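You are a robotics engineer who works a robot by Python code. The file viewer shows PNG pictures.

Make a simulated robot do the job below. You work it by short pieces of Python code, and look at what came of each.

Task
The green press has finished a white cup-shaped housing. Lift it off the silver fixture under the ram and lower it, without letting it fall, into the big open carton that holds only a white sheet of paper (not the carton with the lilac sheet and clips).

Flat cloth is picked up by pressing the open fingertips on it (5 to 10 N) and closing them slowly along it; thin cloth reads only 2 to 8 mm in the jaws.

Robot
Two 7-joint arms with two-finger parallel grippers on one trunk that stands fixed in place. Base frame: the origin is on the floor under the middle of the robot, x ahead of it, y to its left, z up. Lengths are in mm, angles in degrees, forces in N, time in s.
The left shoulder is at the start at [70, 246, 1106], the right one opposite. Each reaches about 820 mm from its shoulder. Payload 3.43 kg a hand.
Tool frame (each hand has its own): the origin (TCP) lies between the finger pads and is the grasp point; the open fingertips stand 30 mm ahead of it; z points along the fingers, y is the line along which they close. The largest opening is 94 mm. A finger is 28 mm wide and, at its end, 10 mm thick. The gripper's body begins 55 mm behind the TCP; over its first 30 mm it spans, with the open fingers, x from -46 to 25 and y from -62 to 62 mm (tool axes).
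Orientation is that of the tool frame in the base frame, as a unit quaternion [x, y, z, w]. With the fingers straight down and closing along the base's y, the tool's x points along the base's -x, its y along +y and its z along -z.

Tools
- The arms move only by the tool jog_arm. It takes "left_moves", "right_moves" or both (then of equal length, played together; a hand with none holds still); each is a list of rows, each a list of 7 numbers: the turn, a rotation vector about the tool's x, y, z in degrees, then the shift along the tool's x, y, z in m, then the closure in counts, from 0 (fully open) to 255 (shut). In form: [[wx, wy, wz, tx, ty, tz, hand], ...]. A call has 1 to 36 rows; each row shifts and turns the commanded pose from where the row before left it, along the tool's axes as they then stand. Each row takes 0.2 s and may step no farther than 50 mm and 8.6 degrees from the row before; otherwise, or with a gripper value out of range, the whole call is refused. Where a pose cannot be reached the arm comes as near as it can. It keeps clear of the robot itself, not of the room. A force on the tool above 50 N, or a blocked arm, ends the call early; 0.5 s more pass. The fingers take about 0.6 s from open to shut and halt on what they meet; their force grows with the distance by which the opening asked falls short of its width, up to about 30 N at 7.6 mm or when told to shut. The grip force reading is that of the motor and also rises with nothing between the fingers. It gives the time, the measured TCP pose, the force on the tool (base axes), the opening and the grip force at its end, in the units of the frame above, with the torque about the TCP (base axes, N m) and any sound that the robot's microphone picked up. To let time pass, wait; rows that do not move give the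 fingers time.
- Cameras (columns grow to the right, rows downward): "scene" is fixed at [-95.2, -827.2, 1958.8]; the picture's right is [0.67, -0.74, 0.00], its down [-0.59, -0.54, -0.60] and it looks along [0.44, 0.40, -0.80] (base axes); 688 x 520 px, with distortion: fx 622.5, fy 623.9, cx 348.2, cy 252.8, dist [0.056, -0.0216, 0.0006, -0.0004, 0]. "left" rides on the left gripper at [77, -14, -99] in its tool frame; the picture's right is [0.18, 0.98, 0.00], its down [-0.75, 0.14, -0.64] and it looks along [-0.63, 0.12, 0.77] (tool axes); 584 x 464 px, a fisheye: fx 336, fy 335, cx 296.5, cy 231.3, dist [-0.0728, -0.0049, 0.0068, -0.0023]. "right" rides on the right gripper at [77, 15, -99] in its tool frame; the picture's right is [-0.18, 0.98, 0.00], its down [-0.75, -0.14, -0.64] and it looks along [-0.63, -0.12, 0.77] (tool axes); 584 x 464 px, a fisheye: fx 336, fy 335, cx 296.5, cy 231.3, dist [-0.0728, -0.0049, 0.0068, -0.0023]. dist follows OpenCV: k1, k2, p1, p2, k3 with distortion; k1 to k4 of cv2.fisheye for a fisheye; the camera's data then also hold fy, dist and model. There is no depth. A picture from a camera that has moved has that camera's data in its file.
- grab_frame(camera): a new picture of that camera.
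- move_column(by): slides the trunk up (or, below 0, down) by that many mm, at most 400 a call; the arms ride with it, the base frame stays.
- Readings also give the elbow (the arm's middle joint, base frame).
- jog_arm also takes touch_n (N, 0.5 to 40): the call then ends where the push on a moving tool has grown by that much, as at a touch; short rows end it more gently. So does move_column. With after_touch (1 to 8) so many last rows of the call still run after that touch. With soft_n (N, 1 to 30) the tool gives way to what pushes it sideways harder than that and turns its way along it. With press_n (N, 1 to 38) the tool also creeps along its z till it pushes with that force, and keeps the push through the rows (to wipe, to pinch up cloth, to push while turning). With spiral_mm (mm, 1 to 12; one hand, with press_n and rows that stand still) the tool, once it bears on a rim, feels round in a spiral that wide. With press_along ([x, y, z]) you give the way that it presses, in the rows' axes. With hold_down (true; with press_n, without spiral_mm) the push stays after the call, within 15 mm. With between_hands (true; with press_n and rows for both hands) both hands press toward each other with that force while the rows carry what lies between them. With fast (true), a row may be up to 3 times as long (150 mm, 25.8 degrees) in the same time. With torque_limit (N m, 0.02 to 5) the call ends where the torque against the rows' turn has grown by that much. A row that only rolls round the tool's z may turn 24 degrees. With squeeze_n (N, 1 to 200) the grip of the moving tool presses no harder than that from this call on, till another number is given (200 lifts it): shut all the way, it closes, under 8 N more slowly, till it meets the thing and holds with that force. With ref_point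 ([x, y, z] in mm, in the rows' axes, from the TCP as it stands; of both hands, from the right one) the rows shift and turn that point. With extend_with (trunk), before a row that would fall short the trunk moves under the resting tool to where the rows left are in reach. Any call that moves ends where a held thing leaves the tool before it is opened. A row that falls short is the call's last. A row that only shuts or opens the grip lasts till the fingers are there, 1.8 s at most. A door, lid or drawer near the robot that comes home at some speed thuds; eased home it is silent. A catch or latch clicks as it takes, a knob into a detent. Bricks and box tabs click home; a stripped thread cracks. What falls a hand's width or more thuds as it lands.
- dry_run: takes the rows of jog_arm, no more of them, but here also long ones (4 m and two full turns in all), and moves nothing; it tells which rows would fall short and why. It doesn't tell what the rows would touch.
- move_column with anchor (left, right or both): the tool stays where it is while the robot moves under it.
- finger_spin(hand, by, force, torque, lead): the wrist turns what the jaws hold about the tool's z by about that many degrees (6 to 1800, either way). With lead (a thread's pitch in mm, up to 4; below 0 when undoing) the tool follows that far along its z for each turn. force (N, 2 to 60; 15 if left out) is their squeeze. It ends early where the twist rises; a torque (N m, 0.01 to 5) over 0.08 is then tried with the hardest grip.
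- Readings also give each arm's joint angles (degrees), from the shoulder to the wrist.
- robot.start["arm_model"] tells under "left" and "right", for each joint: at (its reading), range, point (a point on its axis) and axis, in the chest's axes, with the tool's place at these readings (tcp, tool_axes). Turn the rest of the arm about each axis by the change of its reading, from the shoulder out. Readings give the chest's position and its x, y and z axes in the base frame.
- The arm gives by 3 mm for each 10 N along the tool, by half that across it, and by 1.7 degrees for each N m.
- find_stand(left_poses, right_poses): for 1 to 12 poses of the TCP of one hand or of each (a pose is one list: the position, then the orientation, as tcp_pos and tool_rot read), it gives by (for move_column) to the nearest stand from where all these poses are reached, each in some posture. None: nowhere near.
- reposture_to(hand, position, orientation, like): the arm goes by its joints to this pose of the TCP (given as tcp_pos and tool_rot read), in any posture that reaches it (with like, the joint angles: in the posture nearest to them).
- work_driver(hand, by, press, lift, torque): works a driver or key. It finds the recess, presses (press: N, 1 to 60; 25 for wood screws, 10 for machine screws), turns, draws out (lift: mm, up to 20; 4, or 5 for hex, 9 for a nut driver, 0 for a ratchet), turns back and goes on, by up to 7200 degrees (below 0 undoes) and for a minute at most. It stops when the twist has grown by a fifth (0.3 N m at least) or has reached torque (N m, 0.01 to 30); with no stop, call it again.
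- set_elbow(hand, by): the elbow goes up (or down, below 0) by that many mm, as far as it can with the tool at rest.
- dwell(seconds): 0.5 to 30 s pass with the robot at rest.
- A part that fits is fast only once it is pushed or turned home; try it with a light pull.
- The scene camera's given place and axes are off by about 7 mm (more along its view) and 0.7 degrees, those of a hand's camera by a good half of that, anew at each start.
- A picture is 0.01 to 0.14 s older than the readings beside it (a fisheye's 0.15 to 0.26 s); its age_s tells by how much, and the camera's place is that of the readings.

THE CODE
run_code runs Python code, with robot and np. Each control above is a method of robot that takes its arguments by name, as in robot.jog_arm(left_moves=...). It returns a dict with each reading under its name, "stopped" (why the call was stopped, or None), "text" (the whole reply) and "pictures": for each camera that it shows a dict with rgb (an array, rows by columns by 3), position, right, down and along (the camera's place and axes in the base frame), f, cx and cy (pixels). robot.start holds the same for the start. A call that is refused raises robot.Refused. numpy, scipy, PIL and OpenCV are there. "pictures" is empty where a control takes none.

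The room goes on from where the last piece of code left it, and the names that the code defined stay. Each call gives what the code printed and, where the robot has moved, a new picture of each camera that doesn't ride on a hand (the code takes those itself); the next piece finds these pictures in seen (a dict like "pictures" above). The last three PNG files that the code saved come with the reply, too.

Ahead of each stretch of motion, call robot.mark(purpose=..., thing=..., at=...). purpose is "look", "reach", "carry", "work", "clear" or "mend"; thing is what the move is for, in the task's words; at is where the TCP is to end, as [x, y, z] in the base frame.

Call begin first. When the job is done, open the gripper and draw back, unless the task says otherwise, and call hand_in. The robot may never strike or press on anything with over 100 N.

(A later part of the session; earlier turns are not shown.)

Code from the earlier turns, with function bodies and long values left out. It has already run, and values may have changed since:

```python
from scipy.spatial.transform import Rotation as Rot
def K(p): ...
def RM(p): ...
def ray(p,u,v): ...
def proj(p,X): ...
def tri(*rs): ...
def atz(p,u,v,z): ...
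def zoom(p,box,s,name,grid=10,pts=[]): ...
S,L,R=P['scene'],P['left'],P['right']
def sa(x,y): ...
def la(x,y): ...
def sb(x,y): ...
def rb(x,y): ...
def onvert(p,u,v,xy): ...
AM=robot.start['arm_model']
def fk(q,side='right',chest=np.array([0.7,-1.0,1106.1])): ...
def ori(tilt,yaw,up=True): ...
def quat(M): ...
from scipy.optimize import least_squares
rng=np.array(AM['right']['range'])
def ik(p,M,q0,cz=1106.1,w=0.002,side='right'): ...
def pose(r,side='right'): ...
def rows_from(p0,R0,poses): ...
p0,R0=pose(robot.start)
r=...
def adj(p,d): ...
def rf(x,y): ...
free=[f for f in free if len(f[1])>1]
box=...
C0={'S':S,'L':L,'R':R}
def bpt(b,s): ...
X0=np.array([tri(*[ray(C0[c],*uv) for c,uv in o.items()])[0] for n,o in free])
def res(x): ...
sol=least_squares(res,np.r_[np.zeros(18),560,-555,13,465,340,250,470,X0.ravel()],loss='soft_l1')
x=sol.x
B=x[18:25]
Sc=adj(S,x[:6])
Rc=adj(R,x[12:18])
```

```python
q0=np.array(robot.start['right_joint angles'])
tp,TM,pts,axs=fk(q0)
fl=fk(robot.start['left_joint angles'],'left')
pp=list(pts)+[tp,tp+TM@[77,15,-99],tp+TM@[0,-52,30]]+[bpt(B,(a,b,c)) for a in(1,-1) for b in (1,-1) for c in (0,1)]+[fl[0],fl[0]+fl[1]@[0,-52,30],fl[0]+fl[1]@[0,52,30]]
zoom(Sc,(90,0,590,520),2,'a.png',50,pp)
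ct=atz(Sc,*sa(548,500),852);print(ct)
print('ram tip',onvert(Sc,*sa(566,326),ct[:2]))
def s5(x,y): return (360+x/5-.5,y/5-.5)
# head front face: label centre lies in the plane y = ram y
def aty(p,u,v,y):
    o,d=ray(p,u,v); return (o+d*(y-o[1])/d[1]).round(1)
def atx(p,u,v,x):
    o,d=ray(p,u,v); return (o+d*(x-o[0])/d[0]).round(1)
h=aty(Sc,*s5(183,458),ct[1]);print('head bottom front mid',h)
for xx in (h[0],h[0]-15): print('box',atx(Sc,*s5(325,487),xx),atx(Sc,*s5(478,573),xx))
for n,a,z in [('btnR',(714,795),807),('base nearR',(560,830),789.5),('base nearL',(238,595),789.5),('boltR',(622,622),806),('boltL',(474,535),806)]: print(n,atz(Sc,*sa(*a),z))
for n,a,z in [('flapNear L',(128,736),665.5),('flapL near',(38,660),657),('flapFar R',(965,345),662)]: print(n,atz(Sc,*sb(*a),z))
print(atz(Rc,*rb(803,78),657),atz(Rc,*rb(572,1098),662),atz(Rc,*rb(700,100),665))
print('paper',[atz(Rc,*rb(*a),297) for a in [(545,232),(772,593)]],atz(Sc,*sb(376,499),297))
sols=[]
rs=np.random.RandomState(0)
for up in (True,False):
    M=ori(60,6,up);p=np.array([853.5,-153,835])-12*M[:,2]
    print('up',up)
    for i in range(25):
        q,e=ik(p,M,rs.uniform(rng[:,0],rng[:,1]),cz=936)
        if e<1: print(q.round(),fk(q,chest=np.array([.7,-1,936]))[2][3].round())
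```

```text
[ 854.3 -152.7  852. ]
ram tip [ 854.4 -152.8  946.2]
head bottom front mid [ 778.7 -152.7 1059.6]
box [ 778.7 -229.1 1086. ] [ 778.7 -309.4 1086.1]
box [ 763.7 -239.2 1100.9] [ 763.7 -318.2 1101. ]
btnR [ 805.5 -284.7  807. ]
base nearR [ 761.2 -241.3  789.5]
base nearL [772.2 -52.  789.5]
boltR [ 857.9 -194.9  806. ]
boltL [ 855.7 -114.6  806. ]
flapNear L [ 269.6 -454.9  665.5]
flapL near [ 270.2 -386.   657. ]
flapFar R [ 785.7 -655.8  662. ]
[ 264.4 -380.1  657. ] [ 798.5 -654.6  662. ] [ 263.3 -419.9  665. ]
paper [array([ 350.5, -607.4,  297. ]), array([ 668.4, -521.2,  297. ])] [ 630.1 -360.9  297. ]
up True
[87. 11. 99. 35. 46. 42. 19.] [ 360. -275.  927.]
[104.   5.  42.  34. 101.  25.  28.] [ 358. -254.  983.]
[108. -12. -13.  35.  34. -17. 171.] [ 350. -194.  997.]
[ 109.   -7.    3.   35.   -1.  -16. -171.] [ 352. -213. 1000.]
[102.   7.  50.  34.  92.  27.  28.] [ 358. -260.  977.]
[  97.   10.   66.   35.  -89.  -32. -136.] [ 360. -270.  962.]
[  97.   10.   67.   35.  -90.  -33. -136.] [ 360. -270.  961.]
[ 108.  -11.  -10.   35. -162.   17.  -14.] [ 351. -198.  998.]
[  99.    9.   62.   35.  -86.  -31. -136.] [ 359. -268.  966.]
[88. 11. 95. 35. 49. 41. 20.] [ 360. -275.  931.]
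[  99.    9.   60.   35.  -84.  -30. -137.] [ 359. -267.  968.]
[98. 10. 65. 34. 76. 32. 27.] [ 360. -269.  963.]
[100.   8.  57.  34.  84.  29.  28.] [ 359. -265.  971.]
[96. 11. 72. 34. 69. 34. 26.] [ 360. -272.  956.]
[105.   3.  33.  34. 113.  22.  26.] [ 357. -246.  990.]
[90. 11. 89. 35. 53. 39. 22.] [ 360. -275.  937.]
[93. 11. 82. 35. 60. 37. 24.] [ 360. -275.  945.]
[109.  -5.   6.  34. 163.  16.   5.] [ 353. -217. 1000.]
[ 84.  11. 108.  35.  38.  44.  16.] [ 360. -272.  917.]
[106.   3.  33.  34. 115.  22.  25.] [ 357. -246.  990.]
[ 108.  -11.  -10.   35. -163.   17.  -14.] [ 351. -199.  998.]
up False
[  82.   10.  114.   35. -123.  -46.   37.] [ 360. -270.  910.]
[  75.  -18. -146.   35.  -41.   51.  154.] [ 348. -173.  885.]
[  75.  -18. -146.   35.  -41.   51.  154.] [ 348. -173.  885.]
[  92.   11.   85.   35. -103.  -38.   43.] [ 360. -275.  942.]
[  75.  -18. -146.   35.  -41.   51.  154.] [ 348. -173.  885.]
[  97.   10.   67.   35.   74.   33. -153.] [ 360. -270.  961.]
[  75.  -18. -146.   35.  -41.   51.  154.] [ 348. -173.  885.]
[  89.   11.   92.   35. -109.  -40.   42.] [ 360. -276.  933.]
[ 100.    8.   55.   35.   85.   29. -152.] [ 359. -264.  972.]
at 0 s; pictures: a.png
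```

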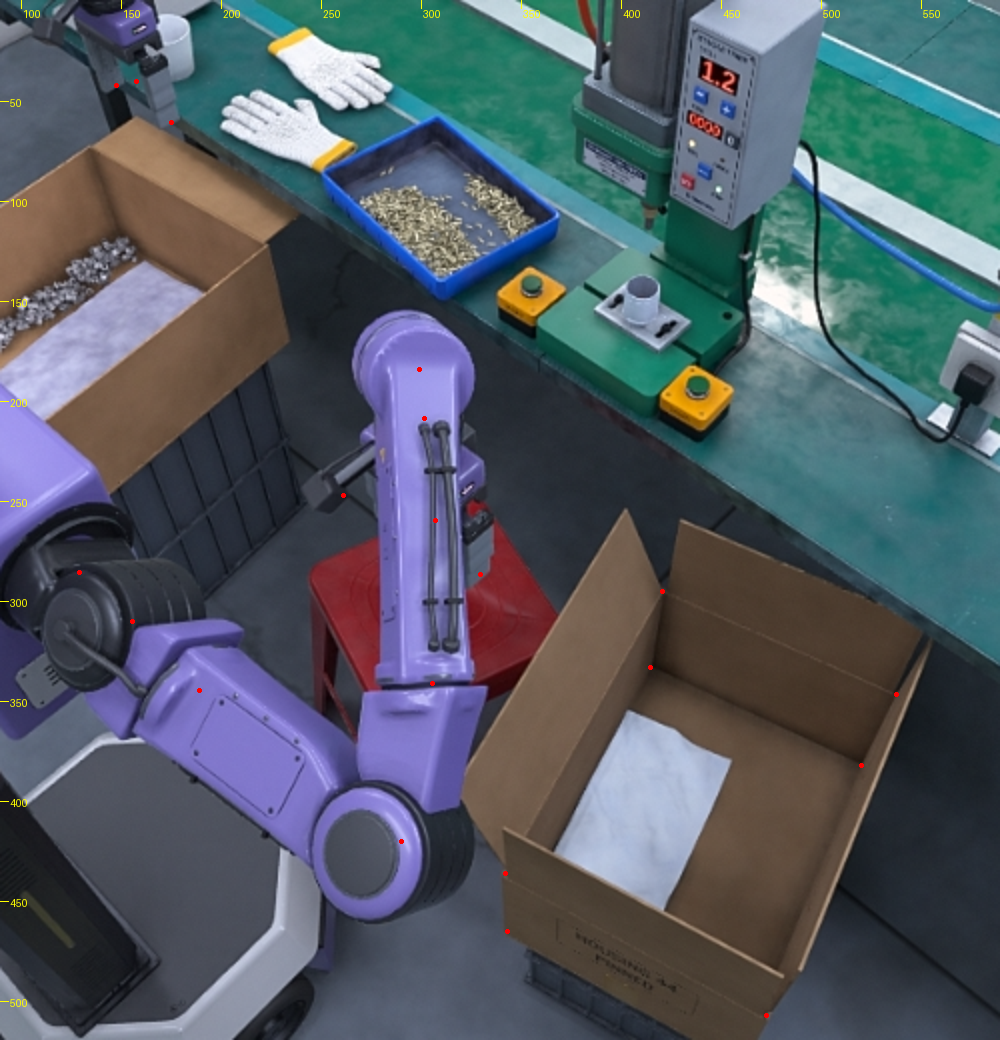

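```python
from scipy.spatial import cKDTree
def quad(a,b,c,d,n=45,m=18):
    a,b,c,d=map(np.array,(a,b,c,d))
    return np.array([(1-t)*((1-s)*a+s*b)+t*((1-s)*d+s*c) for s in np.linspace(0,1,n) for t in np.linspace(0,1,m)])
rim=[bpt(B,s+(1,)) for s in [(1,1),(1,-1),(-1,-1),(-1,1)]];flo=[bpt(B,s+(0,)) for s in [(1,1),(1,-1),(-1,-1),(-1,1)]]
W=[quad(flo[i],flo[(i+1)%4],rim[(i+1)%4],rim[i]) for i in range(4)]
W+=[quad(rim[0],rim[1],[795,-655,665],[722,-342,665]),quad(rim[1],rim[2],[362,-774,672],[782,-667,672]),quad(rim[2],rim[3],[268,-450,668],[346,-765,668]),quad(rim[3],rim[0],[692,-276,659],[267,-383,659])]
W+=[quad([750,-50,748],[750,-900,748],[750,-900,700],[750,-50,700],60,5)]
W=np.vstack(W);WT=cKDTree(W)
def spheres(q,cz):
    tp,M,pts,axs=fk(q,chest=np.array([.7,-1,cz]))
    s=[]
    for t in np.linspace(0,1,6): s.append((pts[1]*(1-t)+pts[3]*t,60,'upper'))
    s.append((pts[3],72,'elbow'))
    for t in np.linspace(0,1,9): s.append((pts[4]*(1-t)+pts[5]*t,48,'fore'))
    s.append((pts[5],62,'wrist'))
    for y in (-35,35): s.append((tp+M@[-10,y,-75],42,'body'))
    s.append((tp+M@[85,17,-110],24,'cam'))
    for y in (-30,30): s.append((tp+M@[0,y,10],25,'fing'))
    return s
def clear(q,cz):
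    s=spheres(q,cz);d=WT.query(np.array([a[0] for a in s]))[0]-np.array([a[1] for a in s]);i=d.argmin();return d[i],s[i][2]
def ik_sw(p,M,q0,cz,elb,w=0.02):
    ch=np.array([0.7,-1.0,cz])
    def f(q):
        a,b,pts,_=fk(q,'right',ch)
        return np.r_[a-p,np.degrees(Rot.from_matrix(M.T@b).as_rotvec())*3,w*(pts[3]-elb)]
    s=least_squares(f,np.clip(q0,rng[:,0]+1.01,rng[:,1]-1.01),bounds=(rng[:,0]+1,rng[:,1]-1),max_nfev=60)
    return s.x,np.linalg.norm(s.fun[:6])
import time
qs=np.array([110,40,40,60,90,80,30.])
for cz in (780,):
  for wx,wy in [(420,-540),(440,-560),(460,-540),(440,-520),(420,-580),(470,-570)]:
    for yaw in (0,):
        M=ori(60,yaw);p=np.array([wx,wy,338+95])+190*M[:,2]
        for elb in ([250,-400,1200],[200,-600,1200],[100,-800,1200]):
            q,e=ik_sw(p,M,qs,cz,np.array(elb),0.005)
            print(cz,(wx,wy),p.round(),q.round(),round(e,1),fk(q,chest=np.array([.7,-1,cz]))[2][3].round(),clear(q,cz))
```

```text
780 (420, -540) [ 585. -540.  338.] [ 82.  44.  13.  59. 131. -46.  33.] 0.1 [ 276. -445.  721.] (np.float64(-17.948653848874272), 'elbow')
780 (420, -540) [ 585. -540.  338.] [ 79.  50.  24.  59. 123. -40.  28.] 0.0 [ 259. -460.  717.] (np.float64(-22.141420736260578), 'elbow')
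780 (420, -540) [ 585. -540.  338.] [ 71.  57.  44.  59. 110. -32.  21.] 0.0 [ 231. -478.  703.] (np.float64(-37.17236198743482), 'fore')
780 (440, -560) [ 605. -560.  338.] [ 77.  39.   9.  47. 129. -45.  45.] 0.0 [ 284. -428.  700.] (np.float64(-30.381979779033166), 'elbow')
780 (440, -560) [ 605. -560.  338.] [ 73.  47.  28.  47. 113. -38.  39.] 0.0 [ 261. -450.  695.] (np.float64(-43.974363906285184), 'elbow')
780 (440, -560) [ 605. -560.  338.] [ 66.  53.  48.  47.  97. -30.  36.] 0.0 [ 239. -464.  685.] (np.float64(-36.47330205940689), 'elbow')
780 (460, -540) [ 625. -540.  338.] [ 76.  37.  10.  46. 130. -42.  44.] 0.0 [ 291. -417.  696.] (np.float64(-22.962661182392118), 'elbow')
780 (460, -540) [ 625. -540.  338.] [ 73.  44.  30.  46. 114. -35.  37.] 0.0 [ 270. -440.  691.] (np.float64(-46.52087562523283), 'elbow')
780 (460, -540) [ 625. -540.  338.] [ 66.  50.  50.  46.  98. -28.  33.] 0.0 [ 250. -454.  680.] (np.float64(-49.805472478347276), 'elbow')
780 (440, -520) [ 605. -520.  338.] [ 82.  37.   6.  58. 139. -47.  35.] 0.0 [ 297. -420.  720.] (np.float64(-5.157612238008809), 'elbow')
780 (440, -520) [ 605. -520.  338.] [ 79.  47.  26.  58. 125. -38.  25.] 0.0 [ 269. -450.  713.] (np.float64(-26.880512518541728), 'elbow')
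780 (440, -520) [ 605. -520.  338.] [ 71.  54.  46.  58. 113. -30.  17.] 0.0 [ 242. -468.  699.] (np.float64(-28.752211485194564), 'elbow')
780 (420, -580) [ 585. -580.  338.] [ 76.  45.  14.  48. 122. -45.  45.] 0.1 [ 267. -446.  701.] (np.float64(-39.08880011064752), 'elbow')
780 (420, -580) [ 585. -580.  338.] [ 73.  50.  27.  48. 111. -40.  41.] 0.0 [ 251. -460.  697.] (np.float64(-37.18938578401956), 'elbow')
780 (420, -580) [ 585. -580.  338.] [ 66.  55.  48.  48.  95. -33.  39.] 0.0 [ 229. -473.  688.] (np.float64(-42.03403948911529), 'fore')
780 (470, -570) [ 635. -570.  338.] [ 66.  37.  15.  28. 115. -40.  59.] 0.0 [ 276. -414.  658.] (np.float64(-42.73362286266067), 'elbow')
780 (470, -570) [ 635. -570.  338.] [ 63.  41.  36.  28.  96. -35.  57.] 0.1 [ 265. -425.  656.] (np.float64(-46.49590602469792), 'elbow')
780 (470, -570) [ 635. -570.  338.] [ 59.  44.  55.  28.  77. -30.  58.] 0.1 [ 255. -432.  651.] (np.float64(-49.01113137218983), 'elbow')
at 0 s; pictures: none, as the robot has not moved
```

```python
from scipy.optimize import minimize
def spheres(q,cz):
    tp,M,pts,axs=fk(q,chest=np.array([.7,-1,cz]))
    s=[]
    for t in np.linspace(0,1,8): s.append((pts[2]*(1-t)+pts[3]*t,52,'upper'))
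    for a in (-20,30): s.append((pts[3]+a*axs[3],50,'elbow'))
    s.append(((pts[3]+pts[4])/2,48,'fore0'))
    for t in np.linspace(0,1,12): s.append((pts[4]*(1-t)+pts[5]*t,42,'fore'))
    s.append((pts[5],60,'wrist'))
    for y in (-35,35): s.append((tp+M@[-10,y,-75],42,'body'))
    s.append((tp+M@[85,17,-110],24,'cam'))
    for y in (-30,30): s.append((tp+M@[0,y,10],25,'fing'))
    return s
def best(tilt,yaw,cz):
    M=ori(tilt,yaw);ch=np.array([.7,-1,cz])
    def f(q):
        a,b,pts,_=fk(q,'right',ch);s=spheres(q,cz)
        d=WT.query(np.array([a_[0] for a_ in s]))[0]-np.array([a_[1] for a_ in s])
        return np.r_[(a[2]-337)*3,np.degrees(Rot.from_matrix(M.T@b).as_rotvec())*10,np.exp(-d/15)*10]
    out=[]
    for w in [(400,-520),(450,-520)]:
        p=np.array([w[0],w[1],0])+190*M[:,2];p[2]=337
        q,e=ik_sw(p,M,qs,cz,np.array([300,-400,1200]),0.005)
        s=least_squares(f,q,bounds=(rng[:,0]+1,rng[:,1]-1),max_nfev=60);q=s.x
        out.append((clear(q,cz),q))
    c,q=max(out,key=lambda o:o[0][0]);a,b,pts,_=fk(q,'right',ch)
    print(tilt,yaw,cz,'clear',round(c[0]),c[1],'q',q.round(),'tcp',a.round(),'wrist',pts[5].round(),'elb',pts[3].round())
    return q
for tilt in (60,50,40,20):
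    for cz in (720,780,840):
        best(tilt,-10,cz)
```

```text
60 -10 720 clear 20 fore0 q [101.  34. -14.  81. 159. -55.  34.] tcp [ 558. -552.  337.] wrist [ 396. -524.  432.] elb [ 309. -414.  737.]
60 -10 780 clear 19 fore0 q [ 87.  34.  -7.  69. 161. -56.  35.] tcp [ 555. -552.  337.] wrist [ 393. -524.  432.] elb [ 307. -411.  737.]
60 -10 840 clear 10 fore0 q [ 71.  32.  -1.  55. 163. -55.  37.] tcp [ 544. -549.  337.] wrist [ 382. -520.  433.] elb [ 293. -402.  734.]
50 -10 720 clear 12 fore0 q [105.  43.   5.  79. -39.  27. 171.] tcp [ 598. -509.  337.] wrist [ 455. -484.  459.] elb [ 285. -442.  746.]
50 -10 780 clear 34 fore0 q [ 91.  33. -10.  69. 148. -42.  40.] tcp [ 556. -558.  337.] wrist [ 413. -533.  459.] elb [ 311. -409.  754.]
50 -10 840 clear 27 fore0 q [ 76.  32.  -3.  56. 150. -42.  40.] tcp [ 547. -552.  337.] wrist [ 404. -527.  459.] elb [ 301. -403.  754.]
40 -10 720 clear 21 fore0 q [107.  43.   7.  77. -31.  10. 171.] tcp [ 595. -508.  337.] wrist [ 475. -487.  483.] elb [ 284. -442.  755.]
40 -10 780 clear 22 fore0 q [ 92.  45.  17.  68. -35.  11. 171.] tcp [ 588. -510.  337.] wrist [ 468. -489.  483.] elb [ 284. -444.  760.]
40 -10 840 clear 43 fore0 q [ 80.  32.  -5.  58. 133. -31.  50.] tcp [ 541. -554.  337.] wrist [ 420. -533.  483.] elb [ 306. -403.  771.]
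20 -10 720 clear 43 fore0 q [111.  39.  -0.  74. 163.  18. -23.] tcp [ 553. -521.  337.] wrist [ 489. -509.  516.] elb [ 289. -431.  774.]
20 -10 780 clear 47 fore0 q [ 97.  41.   9.  63. 163.  17. -24.] tcp [ 555. -524.  337.] wrist [ 491. -513.  516.] elb [ 295. -432.  776.]
20 -10 840 clear 45 fore0 q [ 81.  40.  20.  51. 163.  17. -27.] tcp [ 547. -523.  337.] wrist [ 484. -512.  516.] elb [ 291. -427.  777.]
at 0 s; pictures: none, as the robot has not moved
```

```python
from scipy.spatial.transform import Slerp
CZ=946.
Mg=ori(58,7); cup=np.array([854,-153,836.]); pg=cup-12*Mg[:,2]
ppre=pg-125*Mg[:,2]
print(pg,ppre,np.linalg.norm(pg-190*Mg[:,2]-[70.6,-247.2,CZ]))
qpre,e=ik(ppre,Mg,np.array([110,30,60,70,60,60,40.]),CZ);print(qpre.round(),e)
ch=np.array([.7,-1,CZ])
prev=None
for t in np.linspace(0,1,13):
    q=q0+(qpre-q0)*t;a,b,pts,_=fk(q,'right',ch)
    print(round(t,2),a.round(),b[:,2].round(2),b[:,0].round(2),pts[3].round(),'' if prev is None else (np.linalg.norm(a-prev[0]).round(),np.degrees(Rot.from_matrix(prev[1].T@b).magnitude()).round(1)));prev=(a,b)
```

```text
[ 843.89927751 -154.24021278  842.35903117] [ 738.68341823 -167.15909586  908.5989392 ] 617.7452617811083
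[113.  34.  66.  80.  51.  48.  46.] 6.161009905552527e-05
0.0 [ 308. -347.  931.] [ 0.  0. -1.] [-1. -0. -0.] [  86. -538.  955.] 
0.08 [ 349. -355.  932.] [ 0.07 -0.06 -1.  ] [-0.97 -0.25 -0.05] [ 105. -535.  971.] (np.float64(41.0), np.float64(15.2))
0.17 [ 390. -358.  933.] [ 0.15 -0.12 -0.98] [-0.87 -0.48 -0.07] [ 124. -531.  986.] (np.float64(42.0), np.float64(15.3))
0.25 [ 432. -358.  934.] [ 0.23 -0.16 -0.96] [-0.73 -0.69 -0.06] [ 144. -524.  999.] (np.float64(42.0), np.float64(15.3))
0.33 [ 474. -353.  934.] [ 0.31 -0.19 -0.93] [-0.53 -0.85 -0.  ] [ 164. -515. 1010.] (np.float64(42.0), np.float64(15.4))
0.42 [ 516. -344.  933.] [ 0.39 -0.21 -0.9 ] [-0.32 -0.95  0.08] [ 184. -505. 1019.] (np.float64(42.0), np.float64(15.6))
0.5 [ 556. -331.  931.] [ 0.48 -0.21 -0.85] [-0.09 -0.98  0.19] [ 205. -493. 1027.] (np.float64(42.0), np.float64(15.7))
0.58 [ 594. -314.  929.] [ 0.56 -0.19 -0.81] [ 0.13 -0.94  0.32] [ 224. -479. 1033.] (np.float64(42.0), np.float64(15.8))
0.67 [ 631. -293.  926.] [ 0.63 -0.16 -0.76] [ 0.33 -0.83  0.45] [ 244. -463. 1037.] (np.float64(42.0), np.float64(15.9))
0.75 [ 664. -267.  922.] [ 0.7  -0.12 -0.7 ] [ 0.47 -0.66  0.58] [ 262. -446. 1039.] (np.float64(42.0), np.float64(16.0))
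0.83 [ 693. -237.  918.] [ 0.76 -0.06 -0.65] [ 0.56 -0.44  0.7 ] [ 279. -427. 1040.] (np.float64(42.0), np.float64(16.1))
0.92 [ 718. -204.  914.] [ 0.81  0.02 -0.59] [ 0.58 -0.19  0.79] [ 295. -407. 1039.] (np.float64(42.0), np.float64(16.2))
1.0 [ 739. -167.  909.] [ 0.84  0.1  -0.53] [0.53 0.06 0.85] [ 310. -386. 1036.] (np.float64(42.0), np.float64(16.3))
at 0 s; pictures: none, as the robot has not moved
```

```python
def ease(n,k=4):
    v=np.minimum(1,np.minimum(np.arange(1,n+1),np.arange(n,0,-1))/(k+.0));return np.cumsum(v)/v.sum()
def show(r):
    print({k:r.get(k) for k in ('stopped','t','right_tcp_pos','right_tool_rot','right_force','right_wrist_torque','right_finger_gap','right_finger_force','right_joint angles','right_elbow','chest position','left_tcp_pos')})
    if 'sound' in r['text']: print(r['text'])
ps=[]
for t in ease(28):
    a,b,_,_=fk(q0+(qpre-q0)*t,'right',ch); ps.append((a,b,55*t))
a0,b0,_,_=fk(q0,'right',ch)
rows=rows_from(a0,b0,ps)
print(max(np.linalg.norm(r[:3]) for r in rows))
d=robot.dry_run(right_moves=rows);print(d['text'])
if 'fall short' not in d['text'] or 'no row' in d['text']:
    robot.mark(purpose='reach',thing='white housing',at=ppre.round().tolist())
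    r=robot.move_column(by=CZ-1106.1);show(r)
    p1,R1=pose(r)
    r=robot.jog_arm(right_moves=rows_from(p1,R1,ps));show(r)
    H1=robot.grab_frame(camera='right')['pictures']['right']
    zoom(H1,(0,0,584,464),2,'a.png',50,[[854,-153,852],[854,-153,800]])
```

```text
7.798449031726415
every row is in reach
{'stopped': None, 't': 2.5, 'right_tcp_pos': [306.1, -346.7, 932.3], 'right_tool_rot': [0.001, 1.0, 0.001, 0.0], 'right_force': [-0.2, -0.3, -0.5], 'right_wrist_torque': [0.02, 0.02, -0.01], 'right_finger_gap': 94.1, 'right_finger_force': 0.0, 'right_joint angles': [135.9, 92.5, 80.5, 132.0, 43.1, 161.2, 154.1], 'right_elbow': [83.4, -536.4, 958.5], 'chest position': [1.2, -0.5, 948.0], 'left_tcp_pos': [526.8, 364.9, 913.6]}
{'stopped': None, 't': 8.5, 'right_tcp_pos': [739.7, -165.5, 907.7], 'right_tool_rot': [0.873, 0.054, 0.483, -0.029], 'right_force': [-0.6, 0.8, -1.0], 'right_wrist_torque': [0.04, 0.01, -0.04], 'right_finger_gap': 74.3, 'right_finger_force': 0.1, 'right_joint angles': [107.7, 35.2, 74.0, 80.0, 46.7, 51.6, 42.4], 'right_elbow': [312.5, -387.5, 1017.0], 'chest position': [-0.2, 0.9, 948.1], 'left_tcp_pos': [528.2, 363.4, 912.5]}
at 9 s; pictures: scene, a.png
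```

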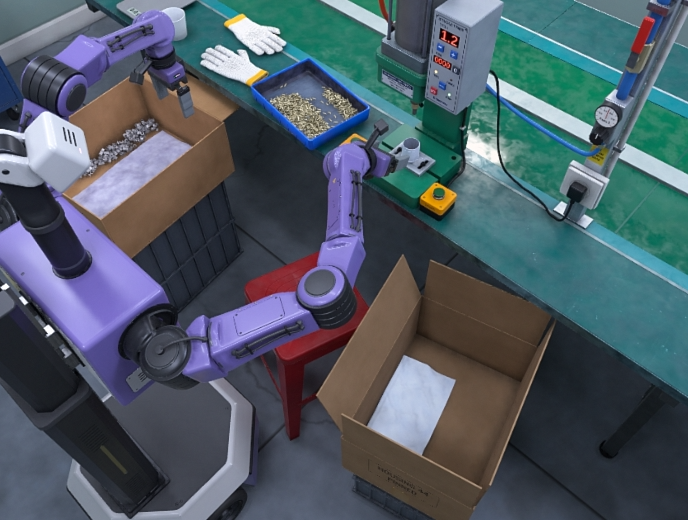

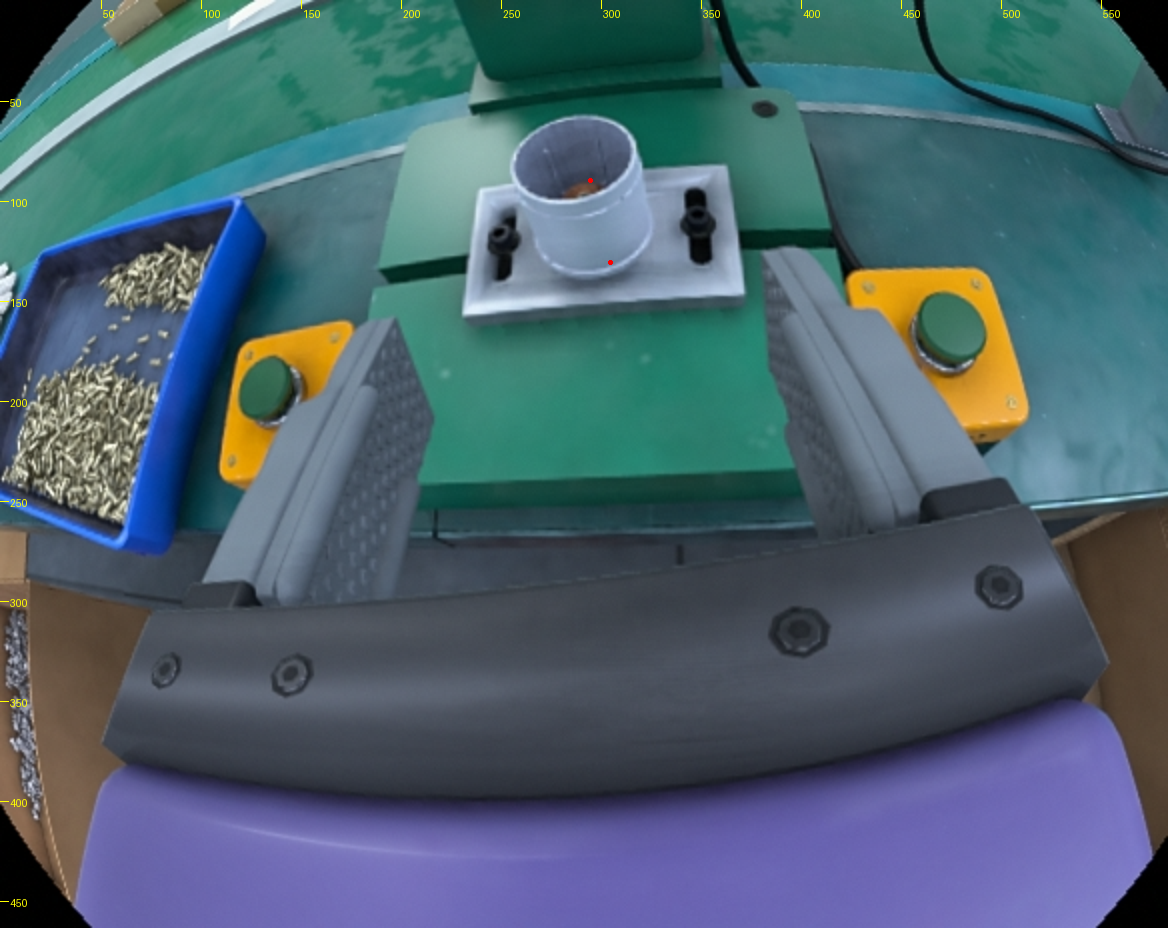

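```python
r1=r
H1=robot.grab_frame(camera='right')['pictures']['right']
S1=seen['scene']
zoom(H1,(220,40,390,180),7,'a.png',10)
zoom(H1,(150,100,450,300),4,'b.png',10)
zoom(S1,(330,100,470,220),8,'c.png',10)
```

```text
at 9 s; pictures: a.png, b.png, c.png
```

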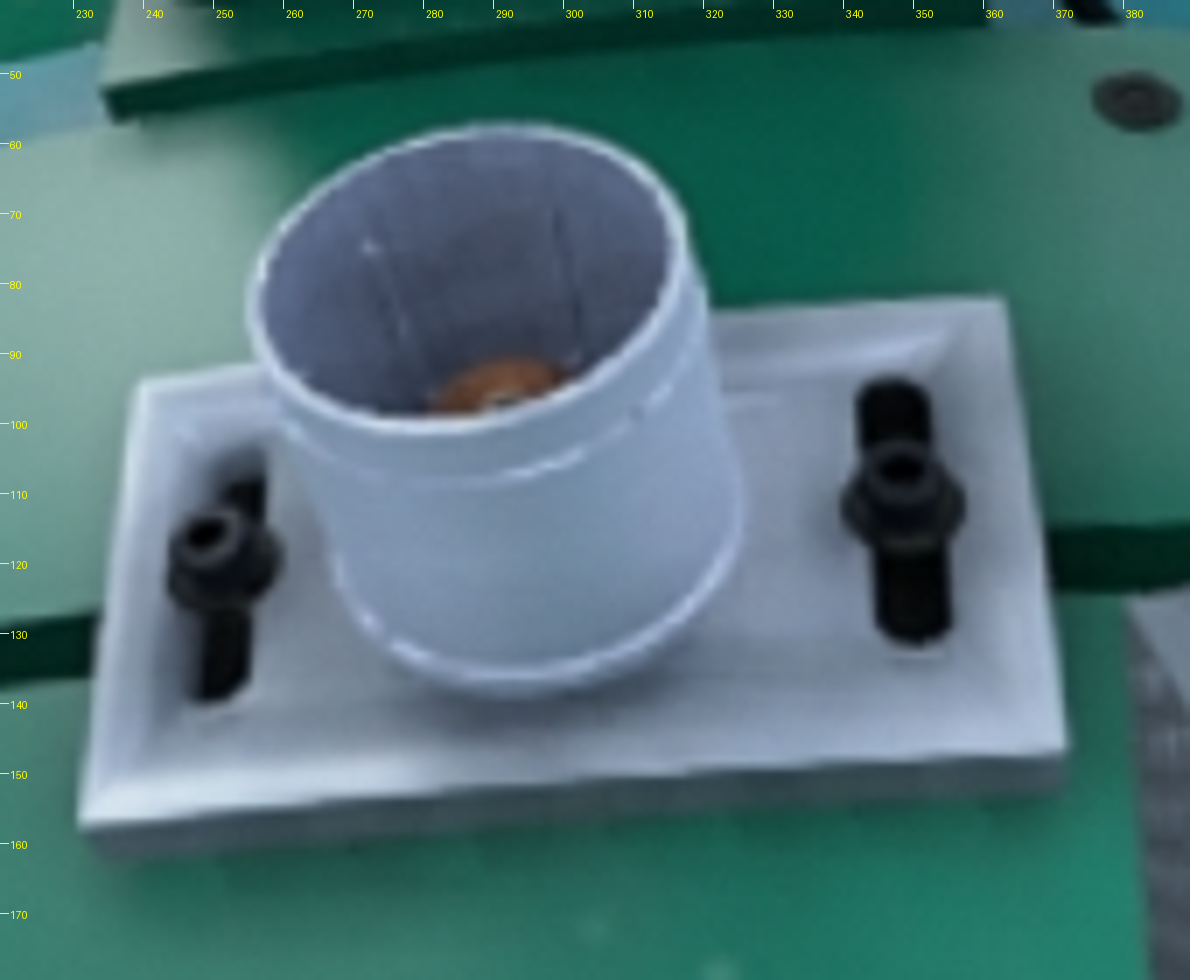

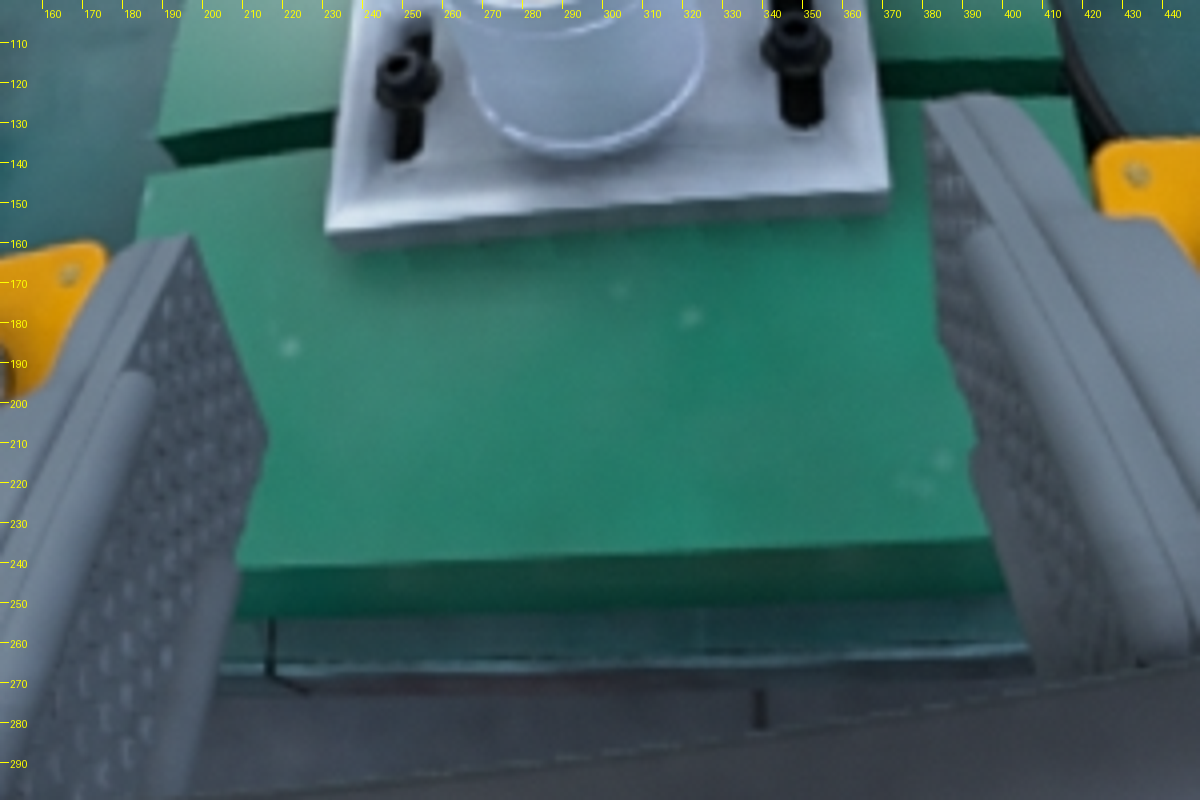

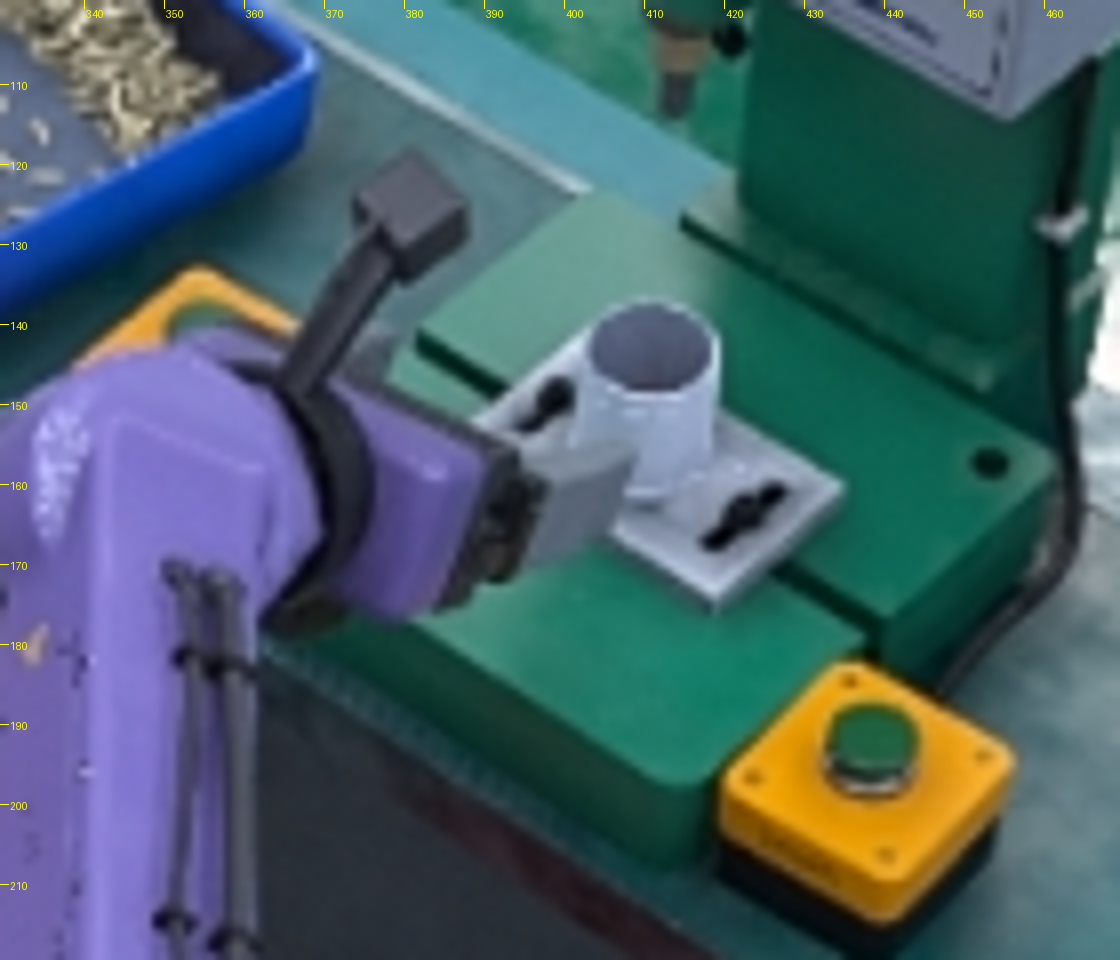

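```python
def ha(x,y): return (220+x/7-.5,40+y/7-.5)
def hb(x,y): return (150+x/4-.5,100+y/4-.5)
def sc(x,y): return (330+x/8-.5,100+y/8-.5)
pR0,MR0=pose(robot.start); pR1,MR1=pose(r1)
def adjh(p,d,M): return adj(p,np.r_[M@d[:3],M@d[3:6]])
fd={n:dict(o) for n,o in free}
fd['button L']['H']=rf(266,388); fd['plate nearL']['H']=ha(78,826); fd['plate nearR']['H']=ha(1067,748); fd['slotL near']['H']=hb(148,177); fd['table seam']['H']=hb(271,668)
fd['plate farR']={'S':sc(846,487),'H':ha(1003,298)}
fd['plate farL']={'L':la(366,786),'H':ha(137,381)}
fd['hole']={'S':sc(990,463),'H':ha(1137,102)}
fd['button R']={'S':sc(873,735),'H':rf(951,324)}
fd['slotL far']={'S':sc(418,331),'L':la(497,692),'H':hb(158,141)}
fd['col foot']={'S':sc(682,213),'H':ha(104,92)}
cuprim=[ha(*a) for a in [(252,305),(275,235),(350,166),(430,135),(510,126),(600,143),(660,190),(680,245),(655,315),(590,378),(510,415),(420,428),(330,411),(272,365)]]
cupbot=[ha(*a) for a in [(335,575),(375,642),(440,684),(520,697),(620,675),(700,615),(742,535)]]
names=list(fd)
C0={'S':S,'L':L,'R':R,'H':H1}
X0=np.array([tri(*[ray(C0[c],*uv) for c,uv in fd[n].items()])[0] for n in names])
def cams(x): return {'S':adj(S,x[:6]),'L':adj(L,x[6:12]),'R':adjh(R,x[12:18],MR0),'H':adjh(H1,x[12:18],MR1)}
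def res(x):
    C=cams(x); b=x[18:25]; e=x[25:30]; X=x[30:].reshape(-1,3)
    r=[x[0:3]/5,x[3:6]/.45,x[6:9]/2.5,x[9:12]/.25,x[12:15]/2.5,x[15:18]/.25]
    for n,Xi in zip(names,X):
        for c,uv in fd[n].items(): r.append((proj(C[c],Xi)-uv)/.7)
    for s,o in box:
        for c,uv in o.items(): r.append((proj(C[c],bpt(b,s))-uv)/1.)
    ct=X[0]
    for uv in cuprim:
        o,d=ray(C['H'],*uv);a=o+d*(ct[2]-o[2])/d[2];r.append([(np.linalg.norm(a[:2]-ct[:2])-e[0])/.5])
    for uv in cupbot:
        o,d=ray(C['H'],*uv);a=o+d*(e[1]-o[2])/d[2];r.append([(np.linalg.norm(a[:2]-ct[:2])-e[0]-e[2])/.5])
    r.append([(e[2]-1)/.7,(e[3]-12)/3,(e[4]-30)/1.5])
    r.append((proj(C['H'],pR1+MR1@[e[3],-37.15,e[4]])-hb(190,235))/1.)
    r.append((proj(C['H'],pR1+MR1@[e[3],37.15,e[4]])-hb(924,102))/1.)
    return np.concatenate(r)
sol=least_squares(res,np.r_[np.zeros(18),B,20,805,1,12,30,X0.ravel()],loss='soft_l1')
x=sol.x;print(x[:18].reshape(3,6).round(2));B2=x[18:25];print(B2.round(1),x[25:30].round(1))
XP=dict(zip(names,x[30:].reshape(-1,3)))
for n in names: print(n,XP[n].round(1))
print(sol.fun[18:].round(1))
CC=cams(x);dH=x[12:18].copy();dS=x[:6].copy()
print(onvert(CC['S'],*sa(566,326),XP['cup top'][:2]))
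```

```text
[[ -1.9    3.94  -1.59  -0.02   0.34   0.58]
 [ -0.86   1.67   0.32   0.02   0.23   0.36]
 [-10.42   0.02   9.97  -0.13  -0.33   0.5 ]]
[ 541.8 -550.8   14.1  452.3  332.8  277.6  492.2] [ 20.6 808.4   1.6  12.7  28.5]
cup top [ 855.  -149.1  852.1]
button L [800.8 -11.7 806.4]
plate nearL [826.6 -97.  799.8]
plate nearR [ 827.8 -204.1  800.4]
slotL near [851.6 -49.2 791.3]
table seam [752.2 -71.9 747.6]
flapL far [ 697.6 -272.   652.6]
flapFar L [ 729.4 -337.2  654.9]
flapR near [ 371.9 -773.3  654. ]
flapNear R [ 355.1 -763.4  649.4]
flapR far [ 793.7 -664.2  659.4]
paper farR [ 681.7 -516.4  279.4]
stool hole [513.9 -93.7 444. ]
Lcarton rim farR [709.6 450.7 656.3]
Lcarton rim farL [665.4 832.8 657.2]
Lflap farR [790.5 467.7 652.5]
Lflap farL [754.1 828.4 669.7]
plate farR [ 896.1 -203.6  798. ]
plate farL [891.2 -97.3 801.7]
hole [ 942.8 -227.4  789.9]
button R [ 811.3 -280.7  807.4]
slotL far [862.5 -48.7 789.8]
col foot [966.4 -78.7 790. ]
[-0.5  0.4  0.1  0.2  0.5  0.8  0.  -0.1 -0.3 -0.1 -0.4 -0.6  0.1  0.3
  0.3  0.2  0.4 -1.2  0.3  0.3  0.1  0.4 -1.5 -0.1 -0.   0.3  0.3 -0.
 -0.   1.5 -0.4 -0.1 -0.3 -0.3  0.  -0.2 -0.1 -0.1 -0.   0.2  0.1  0.1
 -0.   0.   0.   0.  -0.4  0.3  0.1  0.5  0.2 -2.  -0.5 -1.5 -0.2  0.2
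  0.1  0.3 -0.1  0.8  0.1 -0.8 -0.1  0.2 -0.3  0.3  0.1 -0.1  0.1 -0.
  0.1 -0.3  0.3 -0.5  0.1 -0.1  0.2 -0.2  0.  -0.1  0.   0.  -0.   0.
  0.   0.  -0.   0.1 -0.  -0.   0.6 -0.6 -0.1  0.2 -0.4  0.1 -0.  -0.2
  0.  -0.2  0.1  0.4 -0.1 -0.1  0.5 -0.   0.8 -0.8  0.6  0.9  0.5  1.4
 -1.3  0.4  0.2  0.2 -1.1 -0.1 -1.1 -0.6  0.7  0.   1.1 -0.6 -0.5 -0.4
  0.1  0.1  0.1  0.4 -0.1 -0.1 -0.8 -0.3  0.3  0.6  0.4 -0.3  0.7 -0.5
 -0.   0.3  0.3 -0.5  0.3  0.9  0.2 -1.   0.3 -0.1 -0.4  0. ]
[ 855.4 -149.6  947.4]
at 9 s; pictures: none, as the robot has not moved
```

```python
def res2(x):
    r=res(x).copy()
    r[-6]*=0.1; r[-5]*=0.15
    d=r[18:]; r[18:]=np.sign(d)*np.sqrt(2*(np.sqrt(1+d*d)-1))
    return r
sol=least_squares(res2,x)
x=sol.x;print(x[:18].reshape(3,6).round(2));B2=x[18:25];print(B2.round(1),x[25:30].round(1))
XP=dict(zip(names,x[30:].reshape(-1,3)))
for n in names: print(n,XP[n].round(1))
CC=cams(x);dH=x[12:18].copy();dS=x[:6].copy()
print(onvert(CC['S'],*sa(566,326),XP['cup top'][:2]))
print('in tool',MR1.T@(XP['cup top']-pR1))
for uv in (ha(205,535),ha(900,467)): print('bolt',onvert(CC['H'],*uv,[860,-150]),atx(CC['H'],*uv,XP['cup top'][0]+2))
print('brown',onvert(CC['H'],*ha(510,405),XP['cup top'][:2]))
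```

```text
[[-2.55  5.56 -1.17  0.09  0.32  0.53]
 [-2.15  1.01  3.15 -0.16  0.12  0.21]
 [-5.5  -0.13  1.73 -0.14 -0.42  0.4 ]]
[ 537.2 -548.9   14.1  449.1  330.6  292.2  504.6] [ 20.7 815.2   1.7  17.6  19.7]
cup top [ 851.4 -149.3  859.3]
button L [796.5 -11.7 813.8]
plate nearL [822.6 -97.2 806.9]
plate nearR [ 824.  -204.7  807.5]
slotL near [847.3 -49.4 798.8]
table seam [747.7 -72.3 755.2]
flapL far [ 694.1 -271.2  660.7]
flapFar L [ 725.1 -336.4  664. ]
flapR near [ 367.6 -770.   666.2]
flapNear R [ 350.9 -760.2  661.7]
flapR far [ 787.3 -661.7  670.8]
paper farR [ 675.9 -514.7  293.7]
stool hole [510.9 -93.7 453.4]
Lcarton rim farR [705.4 446.1 667.6]
Lcarton rim farL [656.2 809.2 681.6]
Lflap farR [785.2 462.7 663.9]
Lflap farL [739.1 800.6 697.7]
plate farR [ 891.  -204.2  806.8]
plate farL [887.  -97.6 809.2]
hole [ 937.4 -227.8  798.9]
button R [ 806.5 -281.   816.5]
slotL far [858.2 -49.  797.3]
col foot [962.  -79.1 797.7]
[ 851.7 -149.7  953.8]
in tool [ 19.01713325  -2.42937064 121.31041124]
bolt [ 844.5 -116.3  829.1] [ 853.4 -112.2  817.8]
bolt [ 858.9 -189.4  813.2] [ 853.4 -189.3  820.1]
brown [ 851.6 -150.1  837.1]
at 9 s; pictures: none, as the robot has not moved
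```

```python
def line(pa,Ma,pb,Mb,n,ga,gb=None,k=3):
    gb=ga if gb is None else gb
    sl=Slerp([0,1],Rot.from_matrix([Ma,Mb]))
    return [(pa+(pb-pa)*t,sl(min(t,1)).as_matrix(),ga+(gb-ga)*t) for t in ease(n,k)]
Mg=ori(58,7); cup=np.array([853,-149.3,841.]); pg=cup-12*Mg[:,2]
pm=pg-48*Mg[:,2]
rows=rows_from(pR1,MR1,line(pR1,MR1,pm,Mg,5,55))
print(robot.dry_run(right_moves=rows+rows_from(pm,Mg,[(pg,Mg,55),(pg+[0,0,32],Mg,55)]))['text'])
robot.mark(purpose='reach',thing='white housing',at=pg.round().tolist())
r2=robot.jog_arm(right_moves=rows);show(r2)
time.sleep(0.3)
H2=robot.grab_frame(camera='right')['pictures']['right']
pR2,MR2=pose(r2)
H2c=adjh(H2,dH,MR2)
zoom(H2c,(0,0,584,464),2,'a.png',50,[XP[n] for n in names if 'H' in fd[n]]+[XP['cup top']])
zoom(H2,(180,50,430,260),5,'b.png',10)
```

```text
every row is in reach
{'stopped': None, 't': 10.0, 'right_tcp_pos': [803.2, -153.5, 873.3], 'right_tool_rot': [0.873, 0.053, 0.483, -0.03], 'right_force': [0.8, -0.3, 0.1], 'right_wrist_torque': [0.02, 0.03, -0.01], 'right_finger_gap': 74.3, 'right_finger_force': 0.1, 'right_joint angles': [99.7, 22.4, 76.0, 56.4, 55.0, 43.3, 33.9], 'right_elbow': [346.2, -331.4, 988.6], 'chest position': [-0.2, 0.8, 948.1], 'left_tcp_pos': [528.3, 363.3, 912.5]}
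at 10 s; pictures: scene, a.png, b.png
```

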